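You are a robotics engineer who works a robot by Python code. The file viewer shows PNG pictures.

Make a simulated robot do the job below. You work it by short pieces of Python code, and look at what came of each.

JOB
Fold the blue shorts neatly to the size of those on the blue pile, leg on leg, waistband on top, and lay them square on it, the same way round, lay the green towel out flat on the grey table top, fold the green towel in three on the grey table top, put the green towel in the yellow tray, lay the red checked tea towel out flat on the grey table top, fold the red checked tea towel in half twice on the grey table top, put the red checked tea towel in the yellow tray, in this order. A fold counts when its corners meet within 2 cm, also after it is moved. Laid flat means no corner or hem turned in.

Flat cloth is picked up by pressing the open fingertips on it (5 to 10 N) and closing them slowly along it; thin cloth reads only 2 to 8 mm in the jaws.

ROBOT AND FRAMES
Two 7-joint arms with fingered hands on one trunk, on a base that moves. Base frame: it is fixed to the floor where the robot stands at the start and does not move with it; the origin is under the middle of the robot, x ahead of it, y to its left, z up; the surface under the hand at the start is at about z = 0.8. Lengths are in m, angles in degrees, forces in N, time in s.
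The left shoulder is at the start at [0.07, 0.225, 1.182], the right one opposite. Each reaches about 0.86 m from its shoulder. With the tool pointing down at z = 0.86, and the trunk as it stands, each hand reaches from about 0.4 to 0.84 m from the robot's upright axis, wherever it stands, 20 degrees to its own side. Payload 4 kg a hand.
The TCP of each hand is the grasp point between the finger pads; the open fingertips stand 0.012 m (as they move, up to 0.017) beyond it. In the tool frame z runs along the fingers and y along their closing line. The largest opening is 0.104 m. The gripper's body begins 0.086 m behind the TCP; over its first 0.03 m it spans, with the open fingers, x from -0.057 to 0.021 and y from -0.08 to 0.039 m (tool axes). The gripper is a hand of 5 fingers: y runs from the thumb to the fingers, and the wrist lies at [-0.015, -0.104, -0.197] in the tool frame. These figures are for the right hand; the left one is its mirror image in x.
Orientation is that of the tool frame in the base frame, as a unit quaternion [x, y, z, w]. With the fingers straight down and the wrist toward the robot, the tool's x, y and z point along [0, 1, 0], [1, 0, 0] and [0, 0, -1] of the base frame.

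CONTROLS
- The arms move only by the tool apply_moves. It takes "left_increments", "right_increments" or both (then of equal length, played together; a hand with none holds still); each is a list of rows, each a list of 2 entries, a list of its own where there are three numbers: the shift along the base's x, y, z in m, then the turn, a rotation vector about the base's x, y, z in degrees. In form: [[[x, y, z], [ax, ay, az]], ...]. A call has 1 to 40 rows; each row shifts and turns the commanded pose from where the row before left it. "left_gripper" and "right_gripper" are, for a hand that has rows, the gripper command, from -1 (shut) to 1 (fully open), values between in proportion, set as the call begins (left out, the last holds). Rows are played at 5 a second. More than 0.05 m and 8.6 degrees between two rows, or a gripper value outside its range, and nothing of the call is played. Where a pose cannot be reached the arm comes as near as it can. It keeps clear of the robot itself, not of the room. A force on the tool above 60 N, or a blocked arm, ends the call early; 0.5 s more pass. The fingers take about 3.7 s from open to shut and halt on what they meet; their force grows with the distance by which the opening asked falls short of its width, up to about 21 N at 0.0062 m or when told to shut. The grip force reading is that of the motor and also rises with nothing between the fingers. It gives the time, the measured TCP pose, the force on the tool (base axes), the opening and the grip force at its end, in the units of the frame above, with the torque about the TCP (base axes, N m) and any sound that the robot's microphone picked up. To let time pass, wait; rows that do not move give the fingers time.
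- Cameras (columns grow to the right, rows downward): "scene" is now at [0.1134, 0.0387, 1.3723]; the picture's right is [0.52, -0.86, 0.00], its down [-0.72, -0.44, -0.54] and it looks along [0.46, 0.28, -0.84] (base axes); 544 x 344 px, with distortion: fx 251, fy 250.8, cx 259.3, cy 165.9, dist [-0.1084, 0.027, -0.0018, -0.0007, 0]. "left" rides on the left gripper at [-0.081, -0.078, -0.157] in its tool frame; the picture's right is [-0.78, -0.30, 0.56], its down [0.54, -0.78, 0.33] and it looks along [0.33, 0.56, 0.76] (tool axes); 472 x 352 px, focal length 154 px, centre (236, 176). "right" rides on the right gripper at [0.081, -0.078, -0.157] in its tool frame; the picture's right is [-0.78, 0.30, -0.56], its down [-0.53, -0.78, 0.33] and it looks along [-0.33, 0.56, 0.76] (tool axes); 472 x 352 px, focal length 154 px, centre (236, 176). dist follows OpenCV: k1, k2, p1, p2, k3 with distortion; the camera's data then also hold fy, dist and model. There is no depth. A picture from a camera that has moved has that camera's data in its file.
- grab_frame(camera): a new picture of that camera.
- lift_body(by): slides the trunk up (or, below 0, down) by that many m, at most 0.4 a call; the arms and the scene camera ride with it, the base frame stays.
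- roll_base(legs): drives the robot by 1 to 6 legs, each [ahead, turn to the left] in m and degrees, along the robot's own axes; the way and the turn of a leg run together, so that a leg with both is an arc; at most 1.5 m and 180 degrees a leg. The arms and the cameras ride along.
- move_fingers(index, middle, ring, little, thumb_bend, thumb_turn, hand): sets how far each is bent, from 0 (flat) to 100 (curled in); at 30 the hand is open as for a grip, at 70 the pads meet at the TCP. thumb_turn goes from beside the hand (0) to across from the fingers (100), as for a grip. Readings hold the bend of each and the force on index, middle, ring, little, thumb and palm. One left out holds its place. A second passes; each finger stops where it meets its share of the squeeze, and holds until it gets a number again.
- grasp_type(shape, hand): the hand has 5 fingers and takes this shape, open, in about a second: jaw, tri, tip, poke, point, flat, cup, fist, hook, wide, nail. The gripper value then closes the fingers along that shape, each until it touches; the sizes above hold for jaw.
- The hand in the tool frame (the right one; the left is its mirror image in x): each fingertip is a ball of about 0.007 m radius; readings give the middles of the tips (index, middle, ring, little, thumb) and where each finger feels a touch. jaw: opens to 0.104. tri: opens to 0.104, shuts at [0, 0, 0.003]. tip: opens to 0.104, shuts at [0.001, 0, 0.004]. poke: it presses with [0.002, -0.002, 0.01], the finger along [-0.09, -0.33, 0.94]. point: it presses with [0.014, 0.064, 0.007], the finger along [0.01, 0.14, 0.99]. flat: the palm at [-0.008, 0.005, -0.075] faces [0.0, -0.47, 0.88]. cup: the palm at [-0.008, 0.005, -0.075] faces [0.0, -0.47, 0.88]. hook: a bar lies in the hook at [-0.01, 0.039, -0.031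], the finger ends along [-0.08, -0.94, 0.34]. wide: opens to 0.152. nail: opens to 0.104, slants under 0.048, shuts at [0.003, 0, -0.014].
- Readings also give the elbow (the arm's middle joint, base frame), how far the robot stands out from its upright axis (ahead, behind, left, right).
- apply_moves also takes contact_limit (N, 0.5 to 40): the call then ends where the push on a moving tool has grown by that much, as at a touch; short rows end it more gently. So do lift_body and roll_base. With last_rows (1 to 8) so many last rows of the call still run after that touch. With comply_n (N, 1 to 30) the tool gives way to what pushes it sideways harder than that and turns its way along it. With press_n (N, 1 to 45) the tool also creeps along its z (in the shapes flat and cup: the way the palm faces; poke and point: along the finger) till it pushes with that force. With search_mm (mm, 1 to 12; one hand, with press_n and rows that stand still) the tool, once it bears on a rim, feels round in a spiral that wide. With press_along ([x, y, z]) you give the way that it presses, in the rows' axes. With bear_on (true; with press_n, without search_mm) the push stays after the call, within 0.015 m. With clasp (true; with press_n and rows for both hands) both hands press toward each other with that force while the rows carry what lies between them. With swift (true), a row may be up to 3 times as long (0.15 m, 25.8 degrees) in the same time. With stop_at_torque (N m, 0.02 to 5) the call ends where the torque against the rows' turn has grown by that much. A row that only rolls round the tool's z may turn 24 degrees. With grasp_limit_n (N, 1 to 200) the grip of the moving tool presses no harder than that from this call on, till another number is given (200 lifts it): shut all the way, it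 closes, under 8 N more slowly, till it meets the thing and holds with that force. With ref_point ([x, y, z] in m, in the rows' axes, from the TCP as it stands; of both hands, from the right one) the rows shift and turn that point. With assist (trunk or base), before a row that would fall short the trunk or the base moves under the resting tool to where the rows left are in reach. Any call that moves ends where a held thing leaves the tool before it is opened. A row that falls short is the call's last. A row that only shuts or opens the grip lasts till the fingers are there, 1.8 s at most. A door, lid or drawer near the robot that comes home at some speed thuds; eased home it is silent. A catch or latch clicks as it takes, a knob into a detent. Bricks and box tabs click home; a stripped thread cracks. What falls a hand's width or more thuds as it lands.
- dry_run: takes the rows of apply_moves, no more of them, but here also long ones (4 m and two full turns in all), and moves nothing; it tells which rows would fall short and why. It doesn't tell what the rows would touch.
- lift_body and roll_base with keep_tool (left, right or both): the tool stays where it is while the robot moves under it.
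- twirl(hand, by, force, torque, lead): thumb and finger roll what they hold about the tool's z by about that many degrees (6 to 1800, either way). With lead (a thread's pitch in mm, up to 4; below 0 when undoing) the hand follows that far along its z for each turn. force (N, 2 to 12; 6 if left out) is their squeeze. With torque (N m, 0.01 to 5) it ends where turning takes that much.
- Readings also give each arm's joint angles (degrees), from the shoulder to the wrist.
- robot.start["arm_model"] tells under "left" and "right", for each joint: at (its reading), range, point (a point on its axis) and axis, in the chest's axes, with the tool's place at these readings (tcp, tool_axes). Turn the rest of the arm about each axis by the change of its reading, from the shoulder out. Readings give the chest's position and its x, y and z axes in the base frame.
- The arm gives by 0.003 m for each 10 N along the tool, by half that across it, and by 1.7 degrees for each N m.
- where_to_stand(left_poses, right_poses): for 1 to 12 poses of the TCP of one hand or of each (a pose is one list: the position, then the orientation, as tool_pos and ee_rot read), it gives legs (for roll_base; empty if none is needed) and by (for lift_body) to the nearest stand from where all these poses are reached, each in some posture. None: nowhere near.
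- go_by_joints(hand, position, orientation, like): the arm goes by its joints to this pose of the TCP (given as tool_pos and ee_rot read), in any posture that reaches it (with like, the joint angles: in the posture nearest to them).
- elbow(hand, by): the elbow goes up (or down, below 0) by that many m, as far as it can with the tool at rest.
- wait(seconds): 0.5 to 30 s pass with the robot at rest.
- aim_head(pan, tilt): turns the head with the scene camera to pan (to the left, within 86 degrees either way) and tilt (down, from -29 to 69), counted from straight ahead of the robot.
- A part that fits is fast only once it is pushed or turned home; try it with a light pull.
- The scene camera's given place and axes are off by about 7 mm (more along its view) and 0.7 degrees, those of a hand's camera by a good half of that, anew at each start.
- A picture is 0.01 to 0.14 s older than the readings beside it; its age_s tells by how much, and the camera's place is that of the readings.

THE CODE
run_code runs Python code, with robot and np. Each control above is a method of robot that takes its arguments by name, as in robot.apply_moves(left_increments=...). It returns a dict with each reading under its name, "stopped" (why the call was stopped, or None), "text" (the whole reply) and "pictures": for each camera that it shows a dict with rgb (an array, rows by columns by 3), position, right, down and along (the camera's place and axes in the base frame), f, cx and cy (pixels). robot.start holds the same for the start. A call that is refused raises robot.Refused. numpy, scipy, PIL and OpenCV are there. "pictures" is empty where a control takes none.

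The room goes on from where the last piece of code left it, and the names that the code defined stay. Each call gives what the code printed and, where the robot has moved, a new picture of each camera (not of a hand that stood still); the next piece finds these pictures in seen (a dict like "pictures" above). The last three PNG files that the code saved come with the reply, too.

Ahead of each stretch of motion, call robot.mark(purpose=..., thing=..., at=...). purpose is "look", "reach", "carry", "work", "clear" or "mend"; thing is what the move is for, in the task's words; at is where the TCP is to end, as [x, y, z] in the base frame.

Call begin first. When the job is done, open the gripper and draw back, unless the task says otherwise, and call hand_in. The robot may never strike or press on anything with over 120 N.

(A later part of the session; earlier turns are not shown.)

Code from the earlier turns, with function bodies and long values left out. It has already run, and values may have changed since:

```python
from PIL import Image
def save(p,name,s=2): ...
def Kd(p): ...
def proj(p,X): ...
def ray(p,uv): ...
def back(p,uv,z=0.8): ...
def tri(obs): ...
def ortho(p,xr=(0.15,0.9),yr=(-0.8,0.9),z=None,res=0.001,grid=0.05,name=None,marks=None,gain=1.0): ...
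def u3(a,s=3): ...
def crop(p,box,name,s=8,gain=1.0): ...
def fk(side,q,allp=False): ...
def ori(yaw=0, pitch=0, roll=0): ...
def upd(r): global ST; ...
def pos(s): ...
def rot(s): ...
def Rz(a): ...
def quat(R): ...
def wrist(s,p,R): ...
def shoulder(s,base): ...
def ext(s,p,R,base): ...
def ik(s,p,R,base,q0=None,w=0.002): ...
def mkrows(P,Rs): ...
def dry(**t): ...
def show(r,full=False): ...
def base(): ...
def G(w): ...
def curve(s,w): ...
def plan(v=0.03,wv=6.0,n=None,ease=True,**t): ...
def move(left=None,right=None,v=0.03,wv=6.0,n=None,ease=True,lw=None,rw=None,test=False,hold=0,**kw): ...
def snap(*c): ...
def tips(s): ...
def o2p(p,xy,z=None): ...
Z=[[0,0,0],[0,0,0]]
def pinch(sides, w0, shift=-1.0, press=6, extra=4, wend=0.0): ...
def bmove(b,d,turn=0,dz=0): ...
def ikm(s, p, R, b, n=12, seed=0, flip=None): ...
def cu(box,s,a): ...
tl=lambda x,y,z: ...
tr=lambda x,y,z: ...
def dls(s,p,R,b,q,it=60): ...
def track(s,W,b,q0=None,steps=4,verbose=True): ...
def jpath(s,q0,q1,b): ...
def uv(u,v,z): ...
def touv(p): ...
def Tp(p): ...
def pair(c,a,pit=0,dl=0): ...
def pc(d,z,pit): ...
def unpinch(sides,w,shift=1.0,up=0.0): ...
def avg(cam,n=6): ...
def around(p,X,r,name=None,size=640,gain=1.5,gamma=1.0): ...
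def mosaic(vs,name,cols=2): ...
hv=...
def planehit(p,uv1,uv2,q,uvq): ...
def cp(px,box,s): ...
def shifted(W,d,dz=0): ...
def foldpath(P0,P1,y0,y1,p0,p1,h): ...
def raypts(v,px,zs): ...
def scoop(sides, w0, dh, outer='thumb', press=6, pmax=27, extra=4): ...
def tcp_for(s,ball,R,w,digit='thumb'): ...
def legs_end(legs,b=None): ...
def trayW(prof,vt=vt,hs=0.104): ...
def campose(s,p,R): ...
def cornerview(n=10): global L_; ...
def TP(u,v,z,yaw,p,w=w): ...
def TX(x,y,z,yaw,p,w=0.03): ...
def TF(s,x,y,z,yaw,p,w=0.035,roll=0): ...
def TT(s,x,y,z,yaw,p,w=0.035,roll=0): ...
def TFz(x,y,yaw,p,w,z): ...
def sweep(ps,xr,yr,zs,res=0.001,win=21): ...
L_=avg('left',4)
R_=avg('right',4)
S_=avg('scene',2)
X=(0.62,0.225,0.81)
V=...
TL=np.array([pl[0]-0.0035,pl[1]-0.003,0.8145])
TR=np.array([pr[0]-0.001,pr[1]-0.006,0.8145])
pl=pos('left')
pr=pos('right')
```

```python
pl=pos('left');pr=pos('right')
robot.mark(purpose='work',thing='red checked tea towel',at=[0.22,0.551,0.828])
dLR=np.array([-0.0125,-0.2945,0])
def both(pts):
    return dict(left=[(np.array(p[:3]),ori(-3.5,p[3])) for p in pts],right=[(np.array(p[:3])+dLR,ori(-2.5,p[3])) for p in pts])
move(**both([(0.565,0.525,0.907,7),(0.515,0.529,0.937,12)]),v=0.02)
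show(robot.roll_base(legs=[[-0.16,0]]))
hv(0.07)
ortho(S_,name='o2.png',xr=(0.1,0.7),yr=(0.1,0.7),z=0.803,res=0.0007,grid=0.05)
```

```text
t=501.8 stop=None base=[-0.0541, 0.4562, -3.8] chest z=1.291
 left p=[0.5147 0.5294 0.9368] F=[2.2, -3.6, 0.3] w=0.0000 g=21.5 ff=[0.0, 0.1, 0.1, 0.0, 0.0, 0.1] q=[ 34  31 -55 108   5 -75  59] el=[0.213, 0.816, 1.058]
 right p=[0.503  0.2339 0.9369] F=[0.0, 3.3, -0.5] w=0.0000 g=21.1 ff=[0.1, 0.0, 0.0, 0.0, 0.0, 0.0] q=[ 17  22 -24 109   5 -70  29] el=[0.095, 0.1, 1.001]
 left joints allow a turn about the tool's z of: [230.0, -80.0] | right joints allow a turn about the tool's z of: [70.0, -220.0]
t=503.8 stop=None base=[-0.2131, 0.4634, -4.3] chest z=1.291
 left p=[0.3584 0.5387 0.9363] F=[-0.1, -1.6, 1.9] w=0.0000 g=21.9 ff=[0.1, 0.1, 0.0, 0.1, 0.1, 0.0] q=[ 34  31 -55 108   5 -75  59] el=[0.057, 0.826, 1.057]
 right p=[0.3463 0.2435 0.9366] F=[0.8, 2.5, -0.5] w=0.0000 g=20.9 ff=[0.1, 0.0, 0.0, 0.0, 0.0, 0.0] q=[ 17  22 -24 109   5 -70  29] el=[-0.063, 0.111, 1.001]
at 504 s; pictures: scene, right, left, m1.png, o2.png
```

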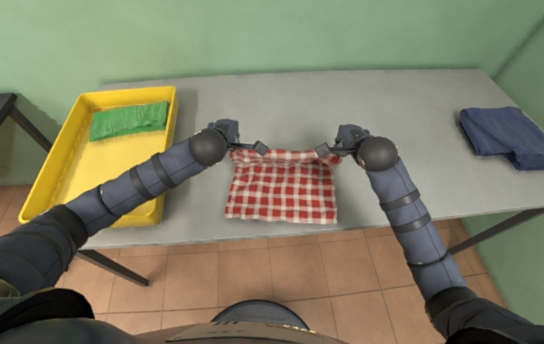

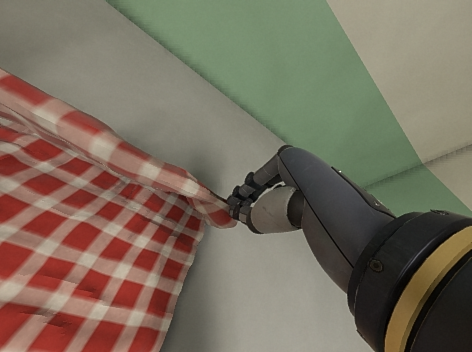

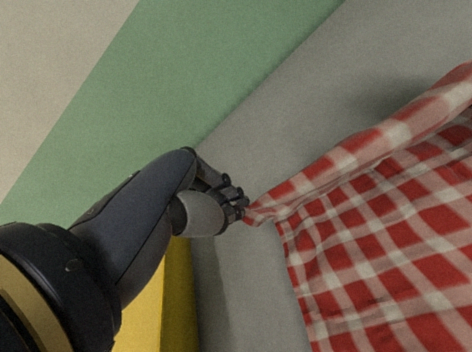

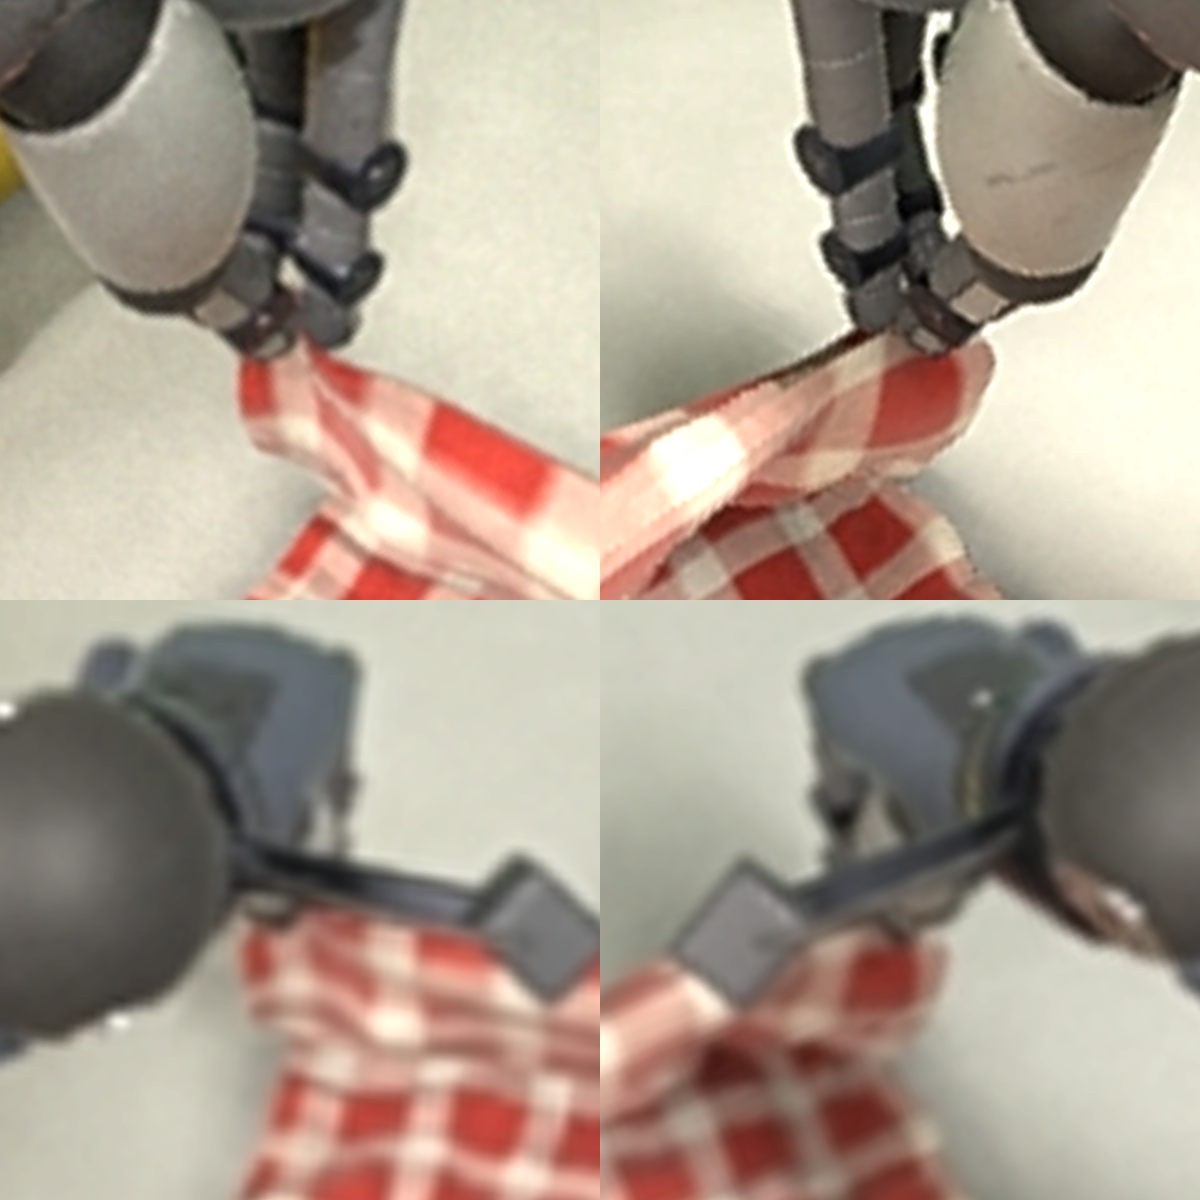

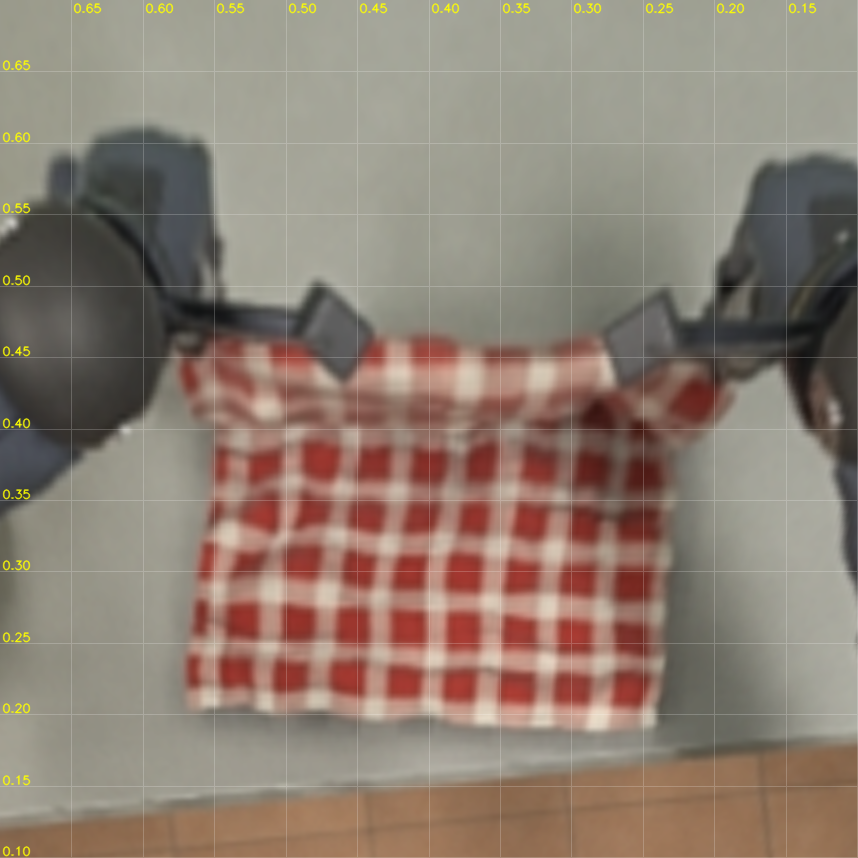

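```python
dLR=np.array([-0.011,-0.2945,0])
kw=both([(0.29,0.544,0.905,24),(0.245,0.549,0.858,34)])
t=move(**kw,test=True)
move(**both([(0.29,0.544,0.905,24),(0.245,0.549,0.858,34),(0.215,0.55,0.828,40)]),test=True)
if 'every row' in t: move(**kw,v=0.017,wv=4)
hv(0.07)
def pair(xl,yl,xr_,yr_,z=0.804,r=0.065,name='ab.png'):
    ortho(L_,name='a.png',xr=(xl-r,xl+r),yr=(yl-r,yl+r),z=z,res=r/325,grid=0.01,gain=1.6,marks=tips('left'))
    ortho(R_,name='b.png',xr=(xr_-r,xr_+r),yr=(yr_-r,yr_+r),z=z,res=r/325,grid=0.01,gain=1.6,marks=tips('right'))
    Image.fromarray(np.hstack([np.array(Image.open('a.png'))[:650,:650],np.array(Image.open('b.png'))[:650,:650]])).save(name)
    import os; os.remove('a.png'); os.remove('b.png')
pair(0.225,0.545,0.215,0.26)
ortho(S_,name='o2.png',xr=(0.1,0.7),yr=(0.1,0.7),z=0.803,res=0.0007,grid=0.05)
```

```text
7 rows: every row is in reach
9 rows: every row is in reach
t=507.0 stop=None base=[-0.2131, 0.4634, -4.3] chest z=1.291
 left p=[0.2438 0.5487 0.8587] F=[0.2, -1.6, 0.8] w=0.0000 g=20.6 ff=[0.0, 0.0, 0.1, 0.0, 0.1, 0.0] q=[  8  36 -64 113 -50 -65  88] el=[-0.068, 0.8589, 1.017]
 right p=[0.2323 0.2557 0.8585] F=[1.0, 4.0, -0.6] w=0.0000 g=21.4 ff=[0.0, 0.1, 0.1, 0.0, 0.0, 0.1] q=[-21  15 -17 114 -36 -26  48] el=[-0.262, 0.16, 0.986]
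 left joints allow a turn about the tool's z of: [120.0, -100.0] | right joints allow a turn about the tool's z of: [20.0, -110.0]
at 507 s; pictures: scene, right, left, m1.png, ab.png, o2.png
```

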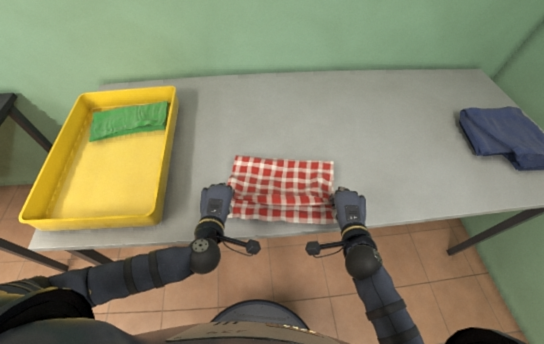

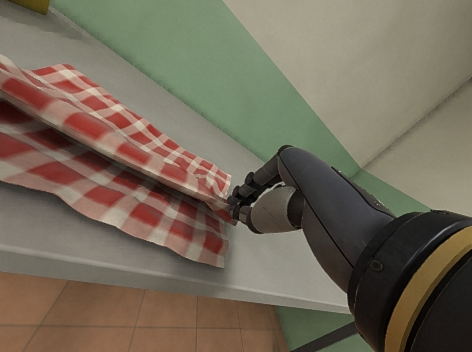

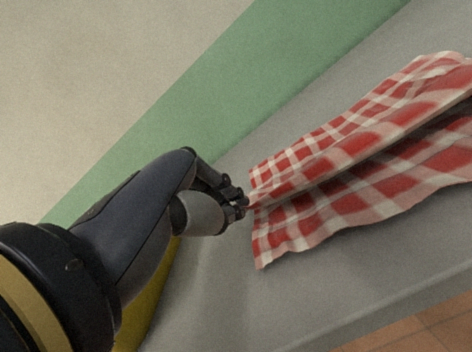

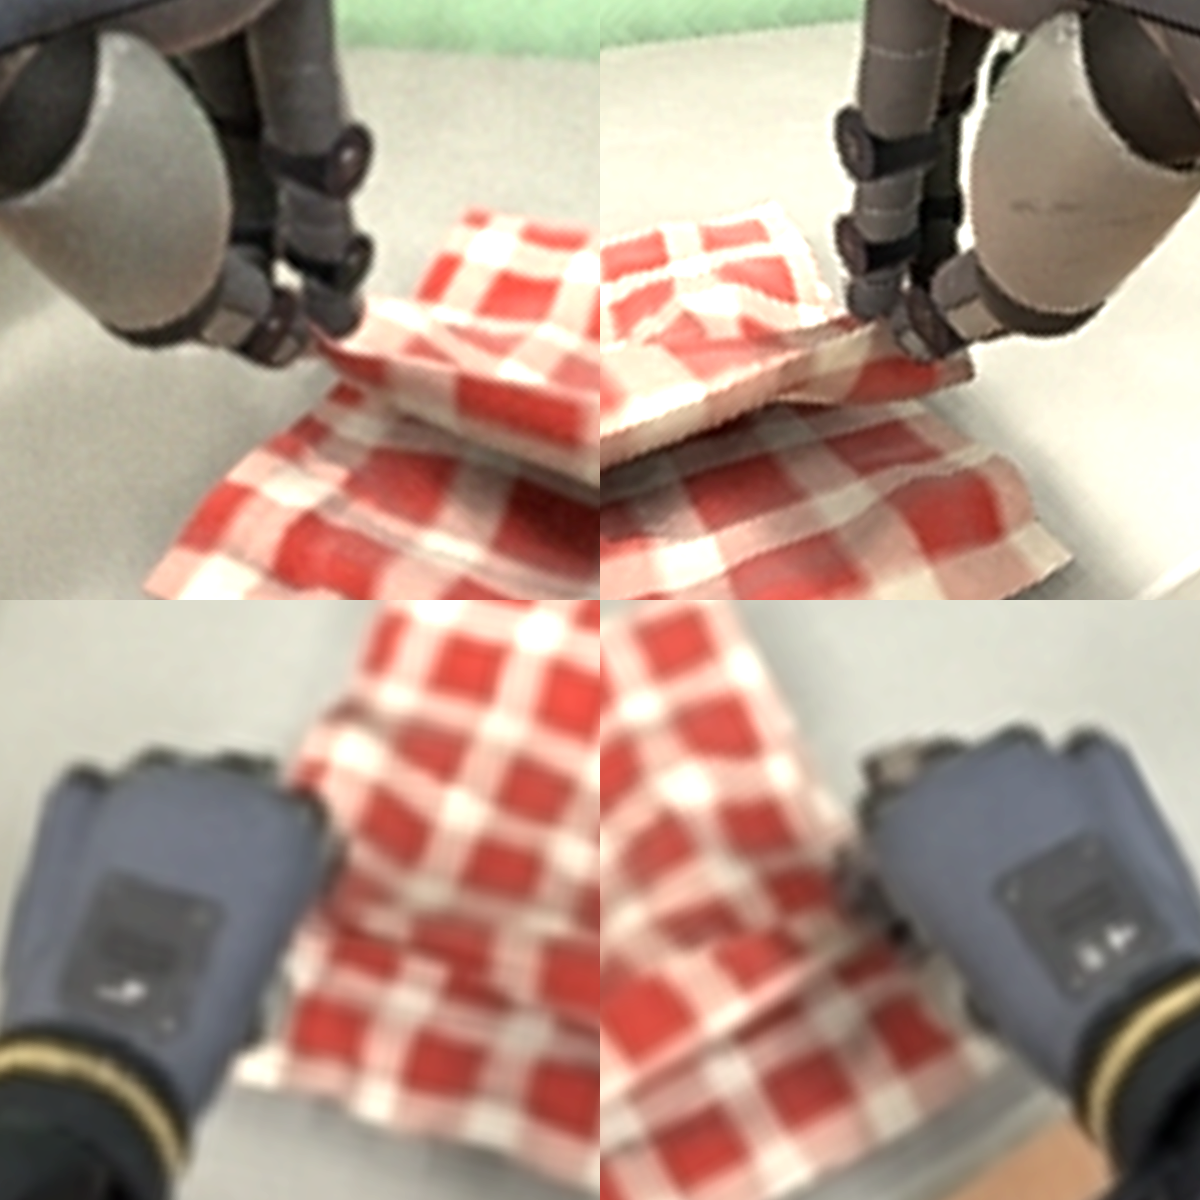

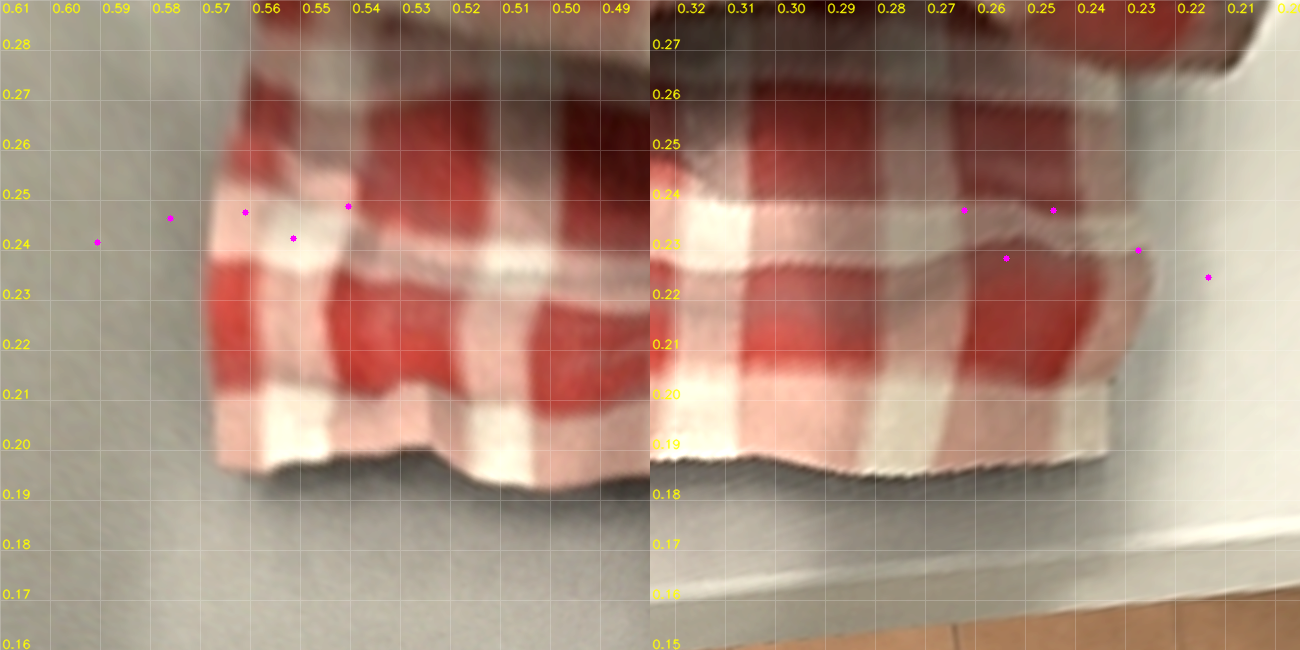

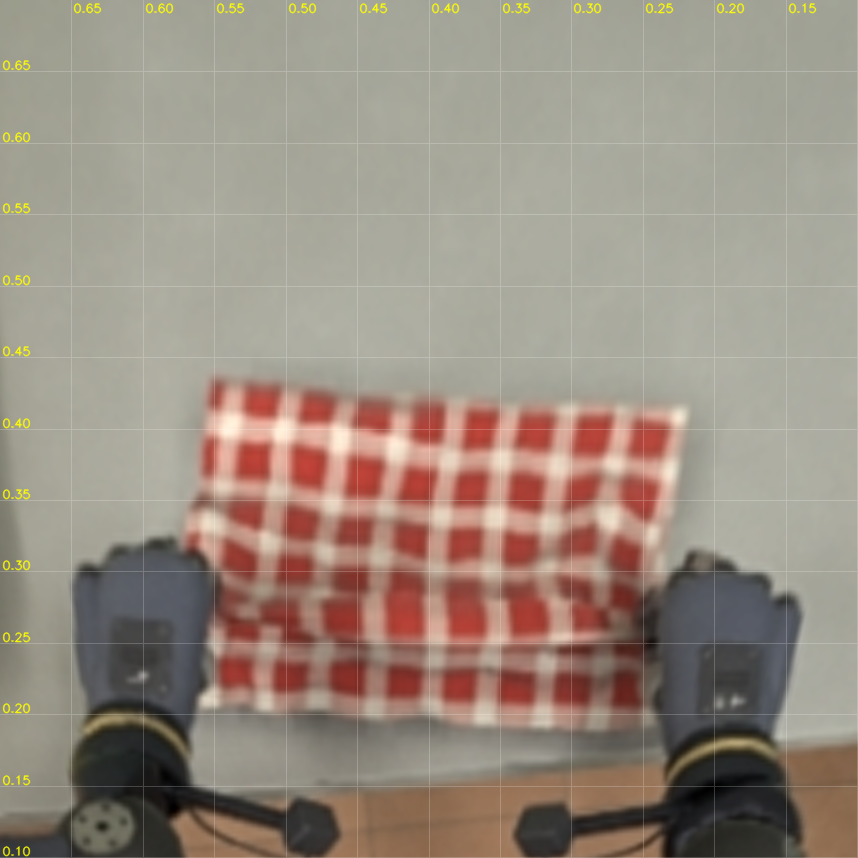

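```python
robot.mark(purpose='work',thing='red checked tea towel',at=[0.220,0.548,0.829])
move(left=[((0.229,0.5485,0.843),ori(-3.5,39)),((0.220,0.548,0.829),ori(-3.5,42))],right=[((0.219,0.2545,0.843),ori(-2.5,39)),((0.211,0.2545,0.829),ori(-2.5,42))],v=0.009,wv=3)
robot.mark(purpose='clear',thing='red checked tea towel',at=[0.17,0.555,0.85])
unpinch(['left','right'],0.028,shift=0.4,up=0.009)
hv(0.06)
```

```text
t=508.8 stop=None base=[-0.2131, 0.4634, -4.3] chest z=1.291
 left p=[0.2198 0.5484 0.8286] F=[0.4, -1.8, 0.7] w=0.0000 g=20.8 ff=[0.0, 0.0, 0.0, 0.0, 0.1, 0.0] q=[  4  34 -68 104 -69 -66 103] el=[-0.089, 0.852, 1.009]
 right p=[0.2113 0.2544 0.8291] F=[0.5, 3.8, -1.2] w=0.0000 g=21.5 ff=[0.0, 0.0, 0.1, 0.0, 0.0, 0.1] q=[-28  -4  -1 106 -55   2  50] el=[-0.296, 0.27, 0.992]
 left joints allow a turn about the tool's z of: [310.0, -120.0] | right joints allow a turn about the tool's z of: [0.0, -130.0]
t=510.1 stop=None base=[-0.2132, 0.4634, -4.3] chest z=1.291
 left p=[0.2254 0.548  0.8376] F=[0.0, 1.9, 0.8] w=0.0276 g=0.0 ff=[0.1, 0.0, 0.0, 0.0, 0.0, 0.0] q=[  4  34 -68 106 -67 -65 101] el=[-0.086, 0.853, 1.01]
 right p=[0.2166 0.2534 0.8387] F=[0.0, 1.1, -1.6] w=0.0304 g=0.0 ff=[0.0, 0.0, 0.1, 0.1, 0.1, 0.1] q=[-28  -2  -3 108 -54  -2  51] el=[-0.295, 0.256, 0.99]
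 left joints allow a turn about the tool's z of: [310.0, -110.0] | right joints allow a turn about the tool's z of: [0.0, -130.0]
at 510 s; pictures: scene, right, left, m1.png
```

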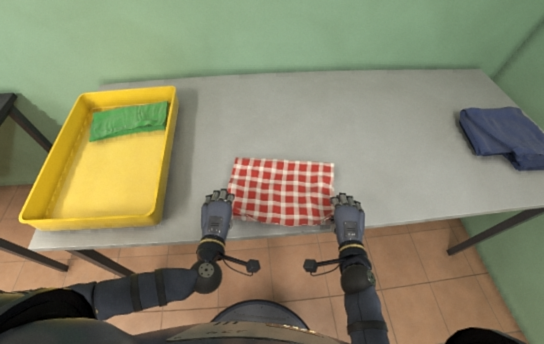

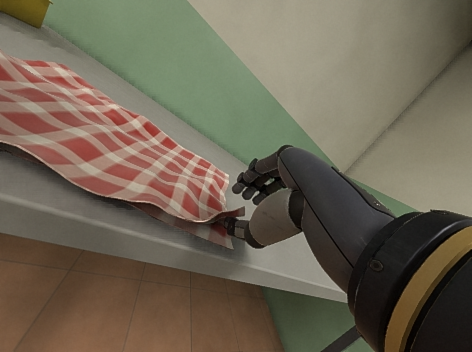

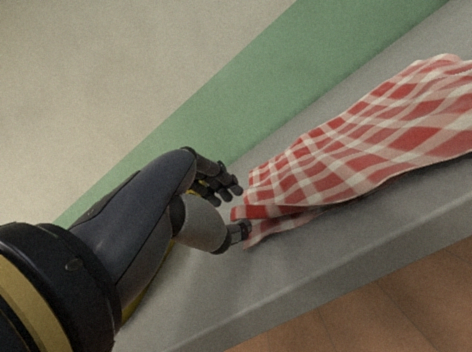

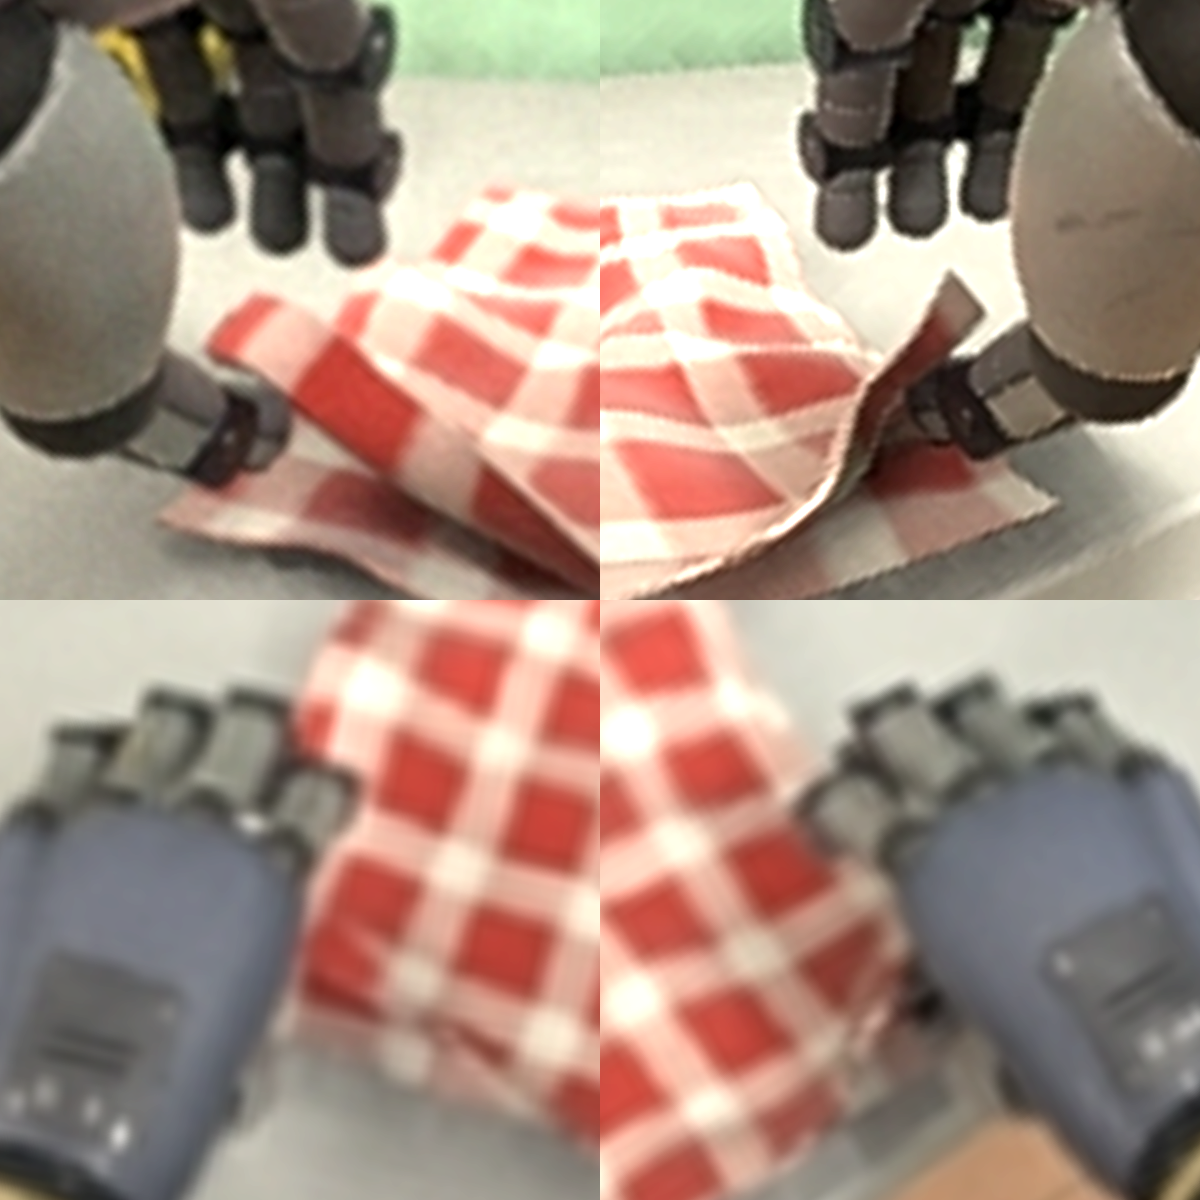

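```python
pl=pos('left');pr=pos('right')
WL=[(pl+[-0.03,0.012,0.001],ori(-5,40)),(pl+[-0.04,0.03,0.03],ori(-14,32)),(pl+[-0.02,0.05,0.075],ori(-28,20))]
WR=[(pr+[-0.03,-0.012,0.001],ori(0,40)),(pr+[-0.04,-0.03,0.03],ori(8,32)),(pr+[-0.02,-0.045,0.075],ori(22,20))]
robot.mark(purpose='clear',thing='red checked tea towel',at=np.round(WL[-1][0],3).tolist())
t=move(left=WL,right=WR,test=True)
if 'every row' in t: move(left=WL,right=WR,v=0.013,wv=5)
L_=avg('left',4);R_=avg('right',4);S_=avg('scene',3)
V=[around(L_,(0.21,0.55,0.81),0.06,size=600,gain=1.7),around(R_,(0.2,0.25,0.81),0.06,size=600,gain=1.7),around(L_,(0.3,0.42,0.81),0.19,size=600,gain=1.6),around(R_,(0.3,0.38,0.81),0.19,size=600,gain=1.6)]
mosaic(V,'m1.png')
pair(0.225,0.545,0.215,0.26)
ortho(S_,name='o2.png',xr=(0.1,0.55),yr=(0.15,0.65),z=0.806,res=0.0005,grid=0.05)
```

```text
9 rows: every row is in reach
t=513.0 stop=None base=[-0.2132, 0.4634, -4.3] chest z=1.291
 left p=[0.2054 0.5978 0.9134] F=[-0.2, -0.6, 0.2] w=0.0276 g=0.1 ff=[0.0, 0.0, 0.0, 0.1, 0.0, 0.1] q=[ 21  64 -69 132 -15 -45  73] el=[-0.042, 0.967, 1.144]
 right p=[0.1968 0.2077 0.9128] F=[0.8, 0.3, -1.5] w=0.0302 g=0.1 ff=[0.1, 0.1, 0.0, 0.0, 0.0, 0.1] q=[ -5  67 -34 126   5 -27  51] el=[-0.177, -0.064, 1.15]
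 left joints allow a turn about the tool's z of: [60.0, -120.0] | right joints allow a turn about the tool's z of: [130.0, -20.0]
at 513 s; pictures: scene, right, left, m1.png, ab.png, o2.png
```

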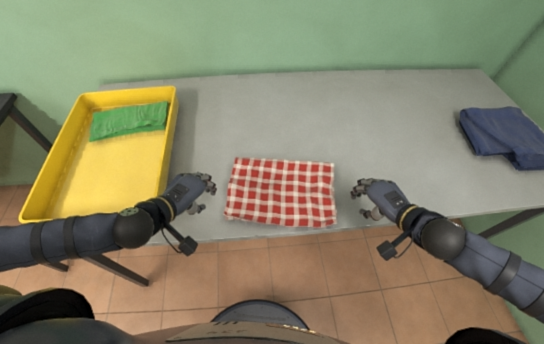

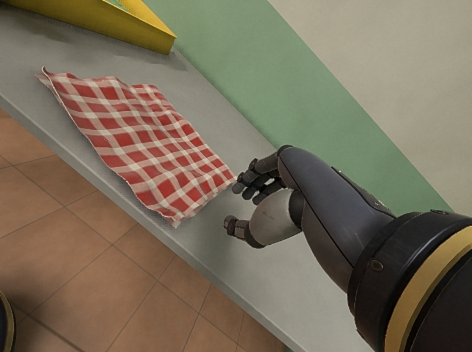

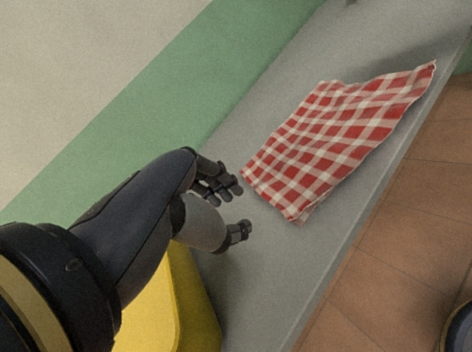

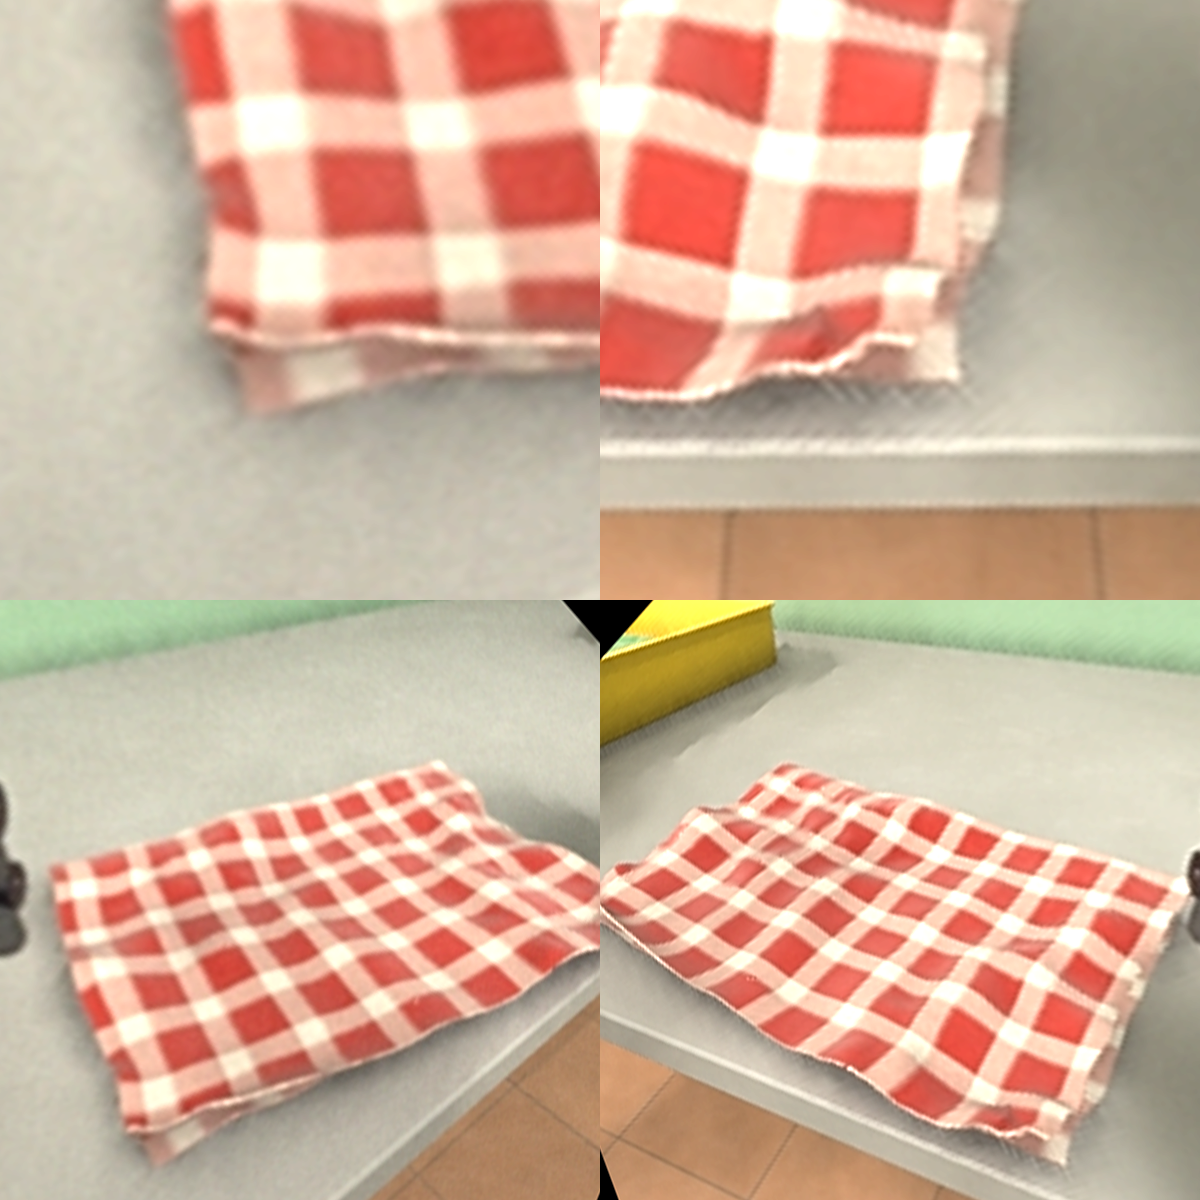

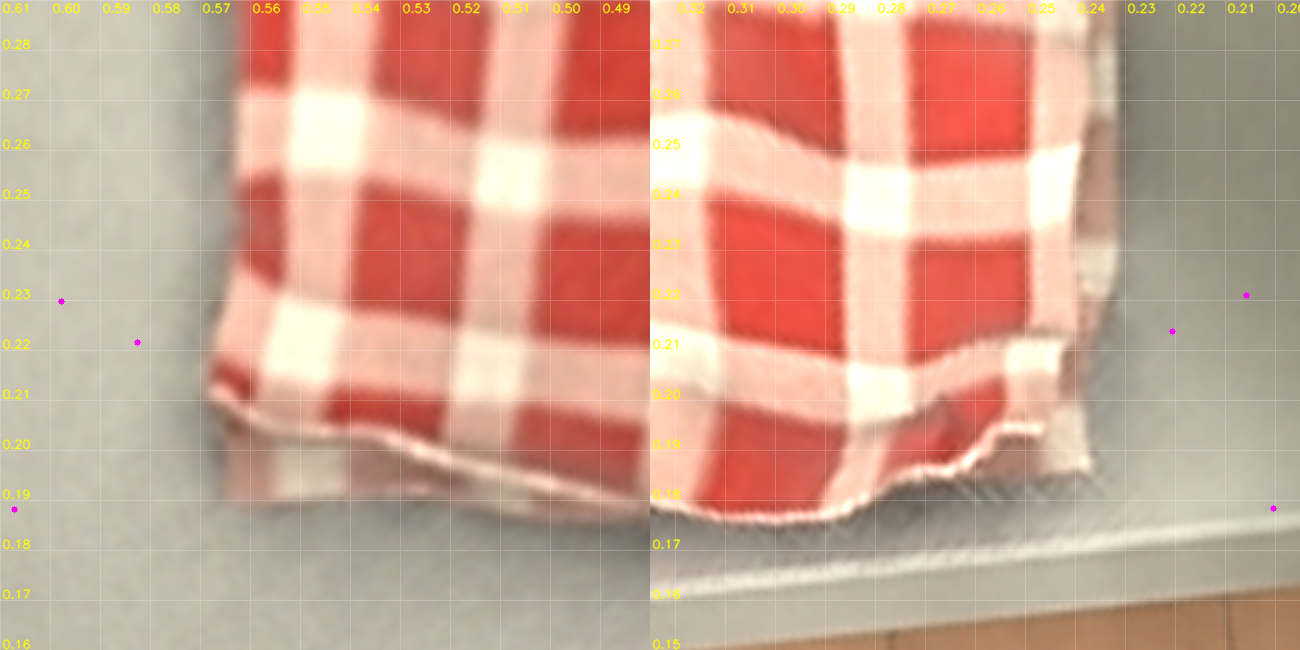

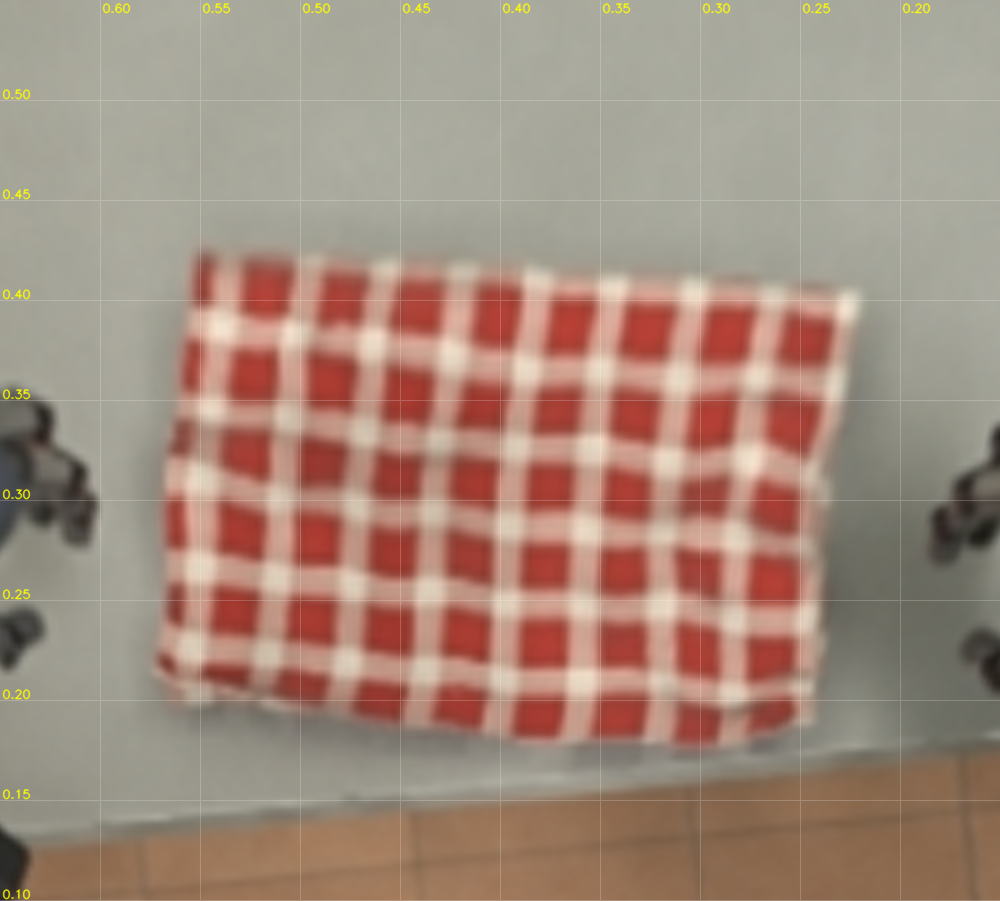

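```python
XL=(0.2,0.56,0.815);XR=(0.19,0.245,0.812)
V=[around(L_,XL,0.05,size=400,gain=1.7),around(R_,XL,0.05,size=400,gain=1.7),around(S_,XL,0.05,size=400,gain=1.3),
   around(R_,XR,0.05,size=400,gain=1.7),around(L_,XR,0.05,size=400,gain=1.7),around(S_,XR,0.05,size=400,gain=1.3)]
mosaic(V,'m1.png',cols=3)
```

```text
at 513 s; pictures: m1.png
```

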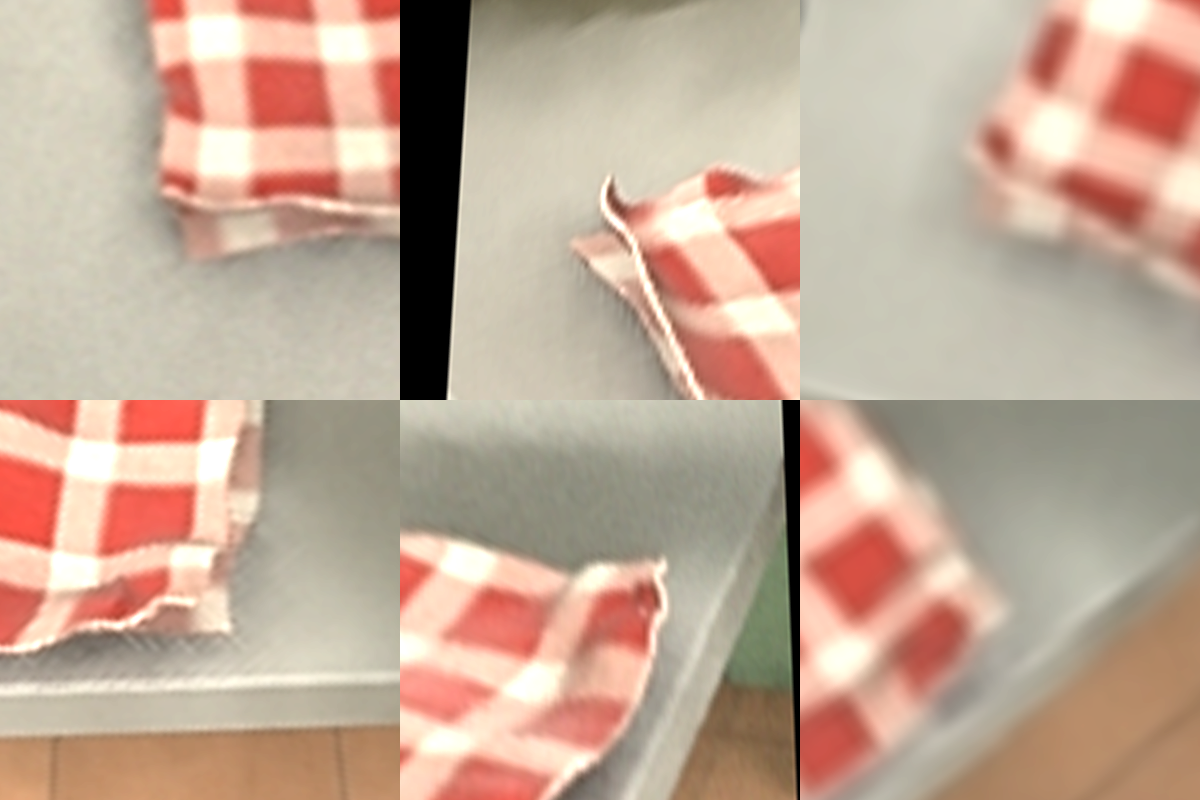

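```python
TLc=tri([(V[0],(162,192)),(V[1],(210,177))]); BLc=tri([(V[0],(189,260)),(V[1],(170,243))])
TRc=tri([(V[3],(195,203)),(V[4],(264,158))]); BRc=back(V[3],[(232,232)],0.803)
print(TLc,BLc,TRc,BRc,sep='\n')
print(np.linalg.norm(TLc[0]-BLc[0]),np.linalg.norm(TRc[0]-BRc[0]))
```

```text
(array([0.2059, 0.5688, 0.8143]), [np.float64(0.0013646196770927023), np.float64(0.0013646196770926529)])
(array([0.1927, 0.5641, 0.8008]), [np.float64(0.0010874283451910178), np.float64(0.0010874283451909434)])
(array([0.1751, 0.2452, 0.829 ]), [np.float64(0.002447741664413274), np.float64(0.002447741664413434)])
[[0.1865 0.2364 0.803 ]]
0.01949580316030608 0.029729660027647594
at 513 s; pictures: none, as the robot has not moved
```

```python
WL=[TF('left',0.232,0.553,0.86,-14,2,w=0.07),TF('left',0.224,0.549,0.826,-10,-4,w=0.07),TF('left',0.214,0.549,0.8155,-10,-4,w=0.07),TF('left',0.205,0.549,0.8135,-10,-4,w=0.07)]
WR=[TF('right',0.205,0.245,0.868,13,2,w=0.07),TF('right',0.199,0.255,0.84,10,-4,w=0.07),TF('right',0.196,0.256,0.824,10,-4,w=0.07),TF('right',0.195,0.256,0.8135,10,-4,w=0.07)]
robot.mark(purpose='work',thing='red checked tea towel',at=np.round(WL[-1][0],3).tolist())
t=move(left=WL,right=WR,test=True)
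if 'every row' in t:
    move(left=WL,right=WR,v=0.012,wv=5,lw=0.07,rw=0.07)
    show(robot.apply_moves(left_increments=[Z]*5,right_increments=[Z]*5,press_n=6))
    print(np.round(tips('left'),4));print(np.round(tips('right'),4))
    L_=avg('left',2);R_=avg('right',2)
    pair(0.225,0.545,0.215,0.26)
```

```text
8 rows: every row is in reach
t=516.1 stop=None base=[-0.2131, 0.4634, -4.3] chest z=1.291
 left p=[0.1631 0.5545 0.8196] F=[-0.3, -0.1, 1.3] w=0.0702 g=0.1 ff=[0.0, 0.0, 0.0, 0.0, 0.0, 0.0] q=[ 23  42 -72 121   3 -75  71] el=[-0.006, 0.883, 1.057]
 right p=[0.1531 0.2512 0.8207] F=[0.2, -0.2, 0.5] w=0.0681 g=0.1 ff=[0.1, 0.1, 0.1, 0.0, 0.0, 0.0] q=[  5  48 -46 121  12 -61  46] el=[-0.144, -0.004, 1.063]
 left joints allow a turn about the tool's z of: [260.0, -80.0] | right joints allow a turn about the tool's z of: [100.0, -240.0]
t=517.6 stop=None base=[-0.2131, 0.4634, -4.3] chest z=1.291
 left p=[0.1632 0.5538 0.816 ] F=[-0.4, -0.7, 4.4] w=0.0684 g=0.1 ff=[0.1, 0.0, 0.1, 0.0, 0.0, 0.0] q=[ 23  42 -72 120   2 -74  72] el=[-0.008, 0.882, 1.055]
 right p=[0.154  0.2516 0.8158] F=[-0.2, 0.0, 6.3] w=0.0684 g=0.1 ff=[0.1, 0.0, 0.1, 0.0, 0.0, 0.0] q=[  4  48 -46 120  11 -60  46] el=[-0.146, -0.002, 1.061]
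 left joints allow a turn about the tool's z of: [260.0, -60.0] | right joints allow a turn about the tool's z of: [100.0, -240.0]
[[0.2034 0.5404 0.8104]
 [0.2066 0.5568 0.8095]
 [0.2089 0.573  0.8134]
 [0.2141 0.5884 0.8257]
 [0.1208 0.5616 0.8157]]
[[0.1943 0.2634 0.8085]
 [0.1974 0.2475 0.8096]
 [0.1997 0.2316 0.8126]
 [0.2052 0.2168 0.8264]
 [0.1113 0.2436 0.8152]]
at 518 s; pictures: scene, right, left, ab.png
```

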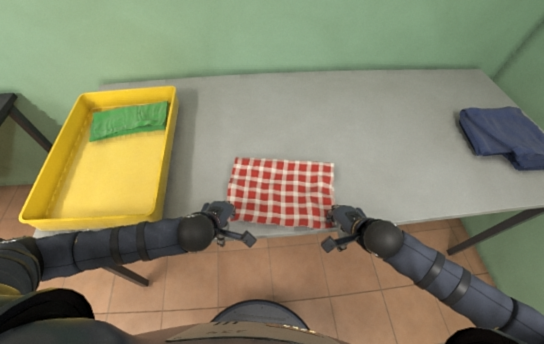

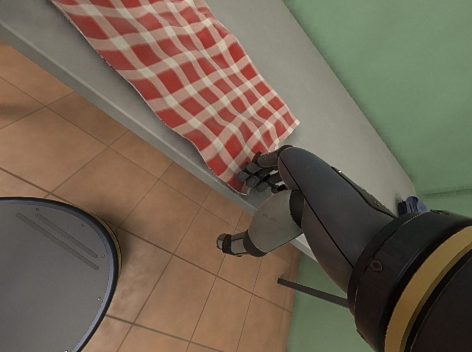

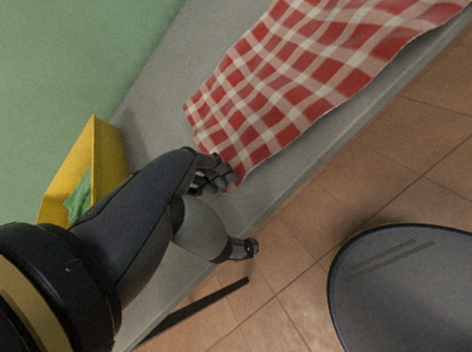

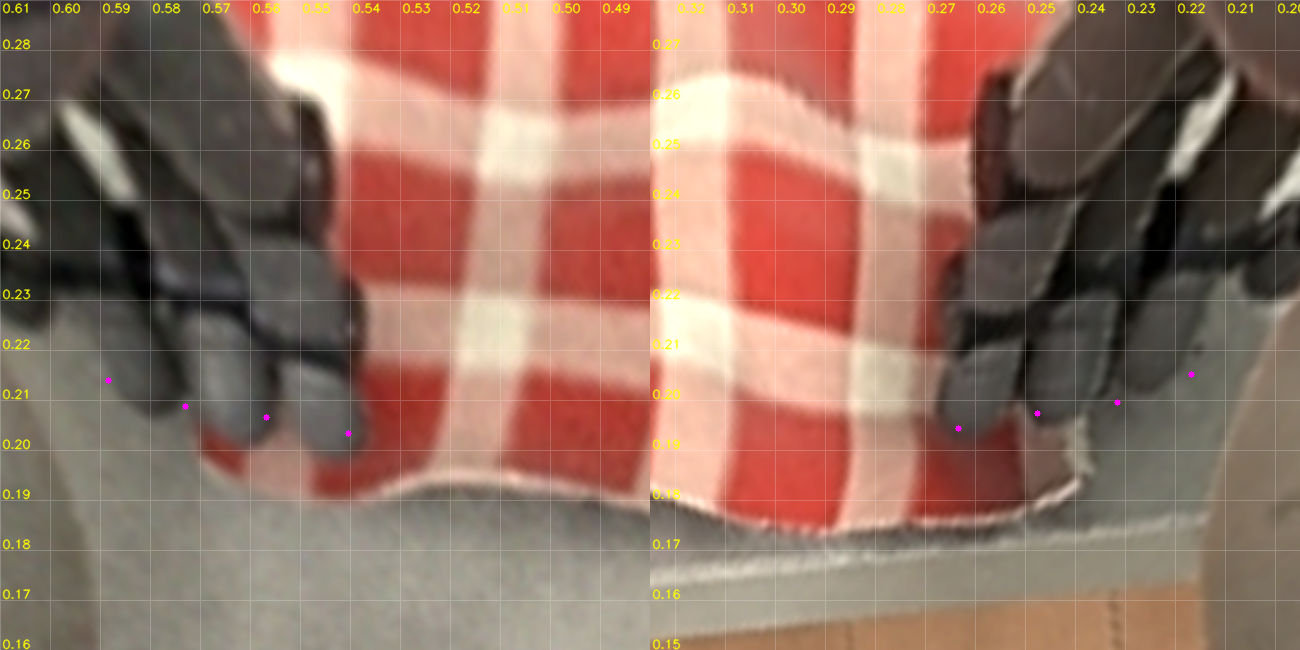

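```python
pl=pos('left');pr=pos('right')
WL=[(pl+[0,0,0.025],ori(-12,-3)),(pl+[0.03,-0.005,0.08],ori(-35,0))]
WR=[(pr+[0,0,0.025],ori(12,-3)),(pr+[0.06,-0.04,0.08],ori(35,0))]
robot.mark(purpose='reach',thing='red checked tea towel',at=[0.21,0.25,0.85])
move(left=WL,right=WR,v=0.022,lw=0.035,rw=0.035)
L_=avg('left',4);R_=avg('right',4);S_=avg('scene',3)
XL=(0.2,0.56,0.812);XR=(0.19,0.245,0.812)
V=[around(L_,XL,0.05,size=400,gain=1.7),around(R_,XL,0.05,size=400,gain=1.7),around(S_,XL,0.05,size=400,gain=1.3),
   around(R_,XR,0.05,size=400,gain=1.7),around(L_,XR,0.05,size=400,gain=1.7),around(S_,XR,0.05,size=400,gain=1.3)]
mosaic(V,'m1.png',cols=3)
pair(0.225,0.545,0.215,0.26)
```

```text
t=519.8 stop=None base=[-0.2132, 0.4634, -4.3] chest z=1.291
 left p=[0.1929 0.5498 0.8942] F=[2.0, 0.6, 0.2] w=0.0361 g=0.0 ff=[0.0, 0.1, 0.0, 0.0, 0.0, 0.1] q=[ 36  51 -72 127  23 -62  48] el=[0.026, 0.917, 1.114]
 right p=[0.2132 0.2111 0.8939] F=[0.7, -0.3, -0.5] w=0.0346 g=0.0 ff=[0.1, 0.0, 0.0, 0.0, 0.0, 0.1] q=[ 22  61 -48 117  51 -48   9] el=[-0.102, -0.052, 1.137]
 left joints allow a turn about the tool's z of: [230.0, -90.0] | right joints allow a turn about the tool's z of: [120.0, -190.0]
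at 520 s; pictures: scene, right, left, m1.png, ab.png
```

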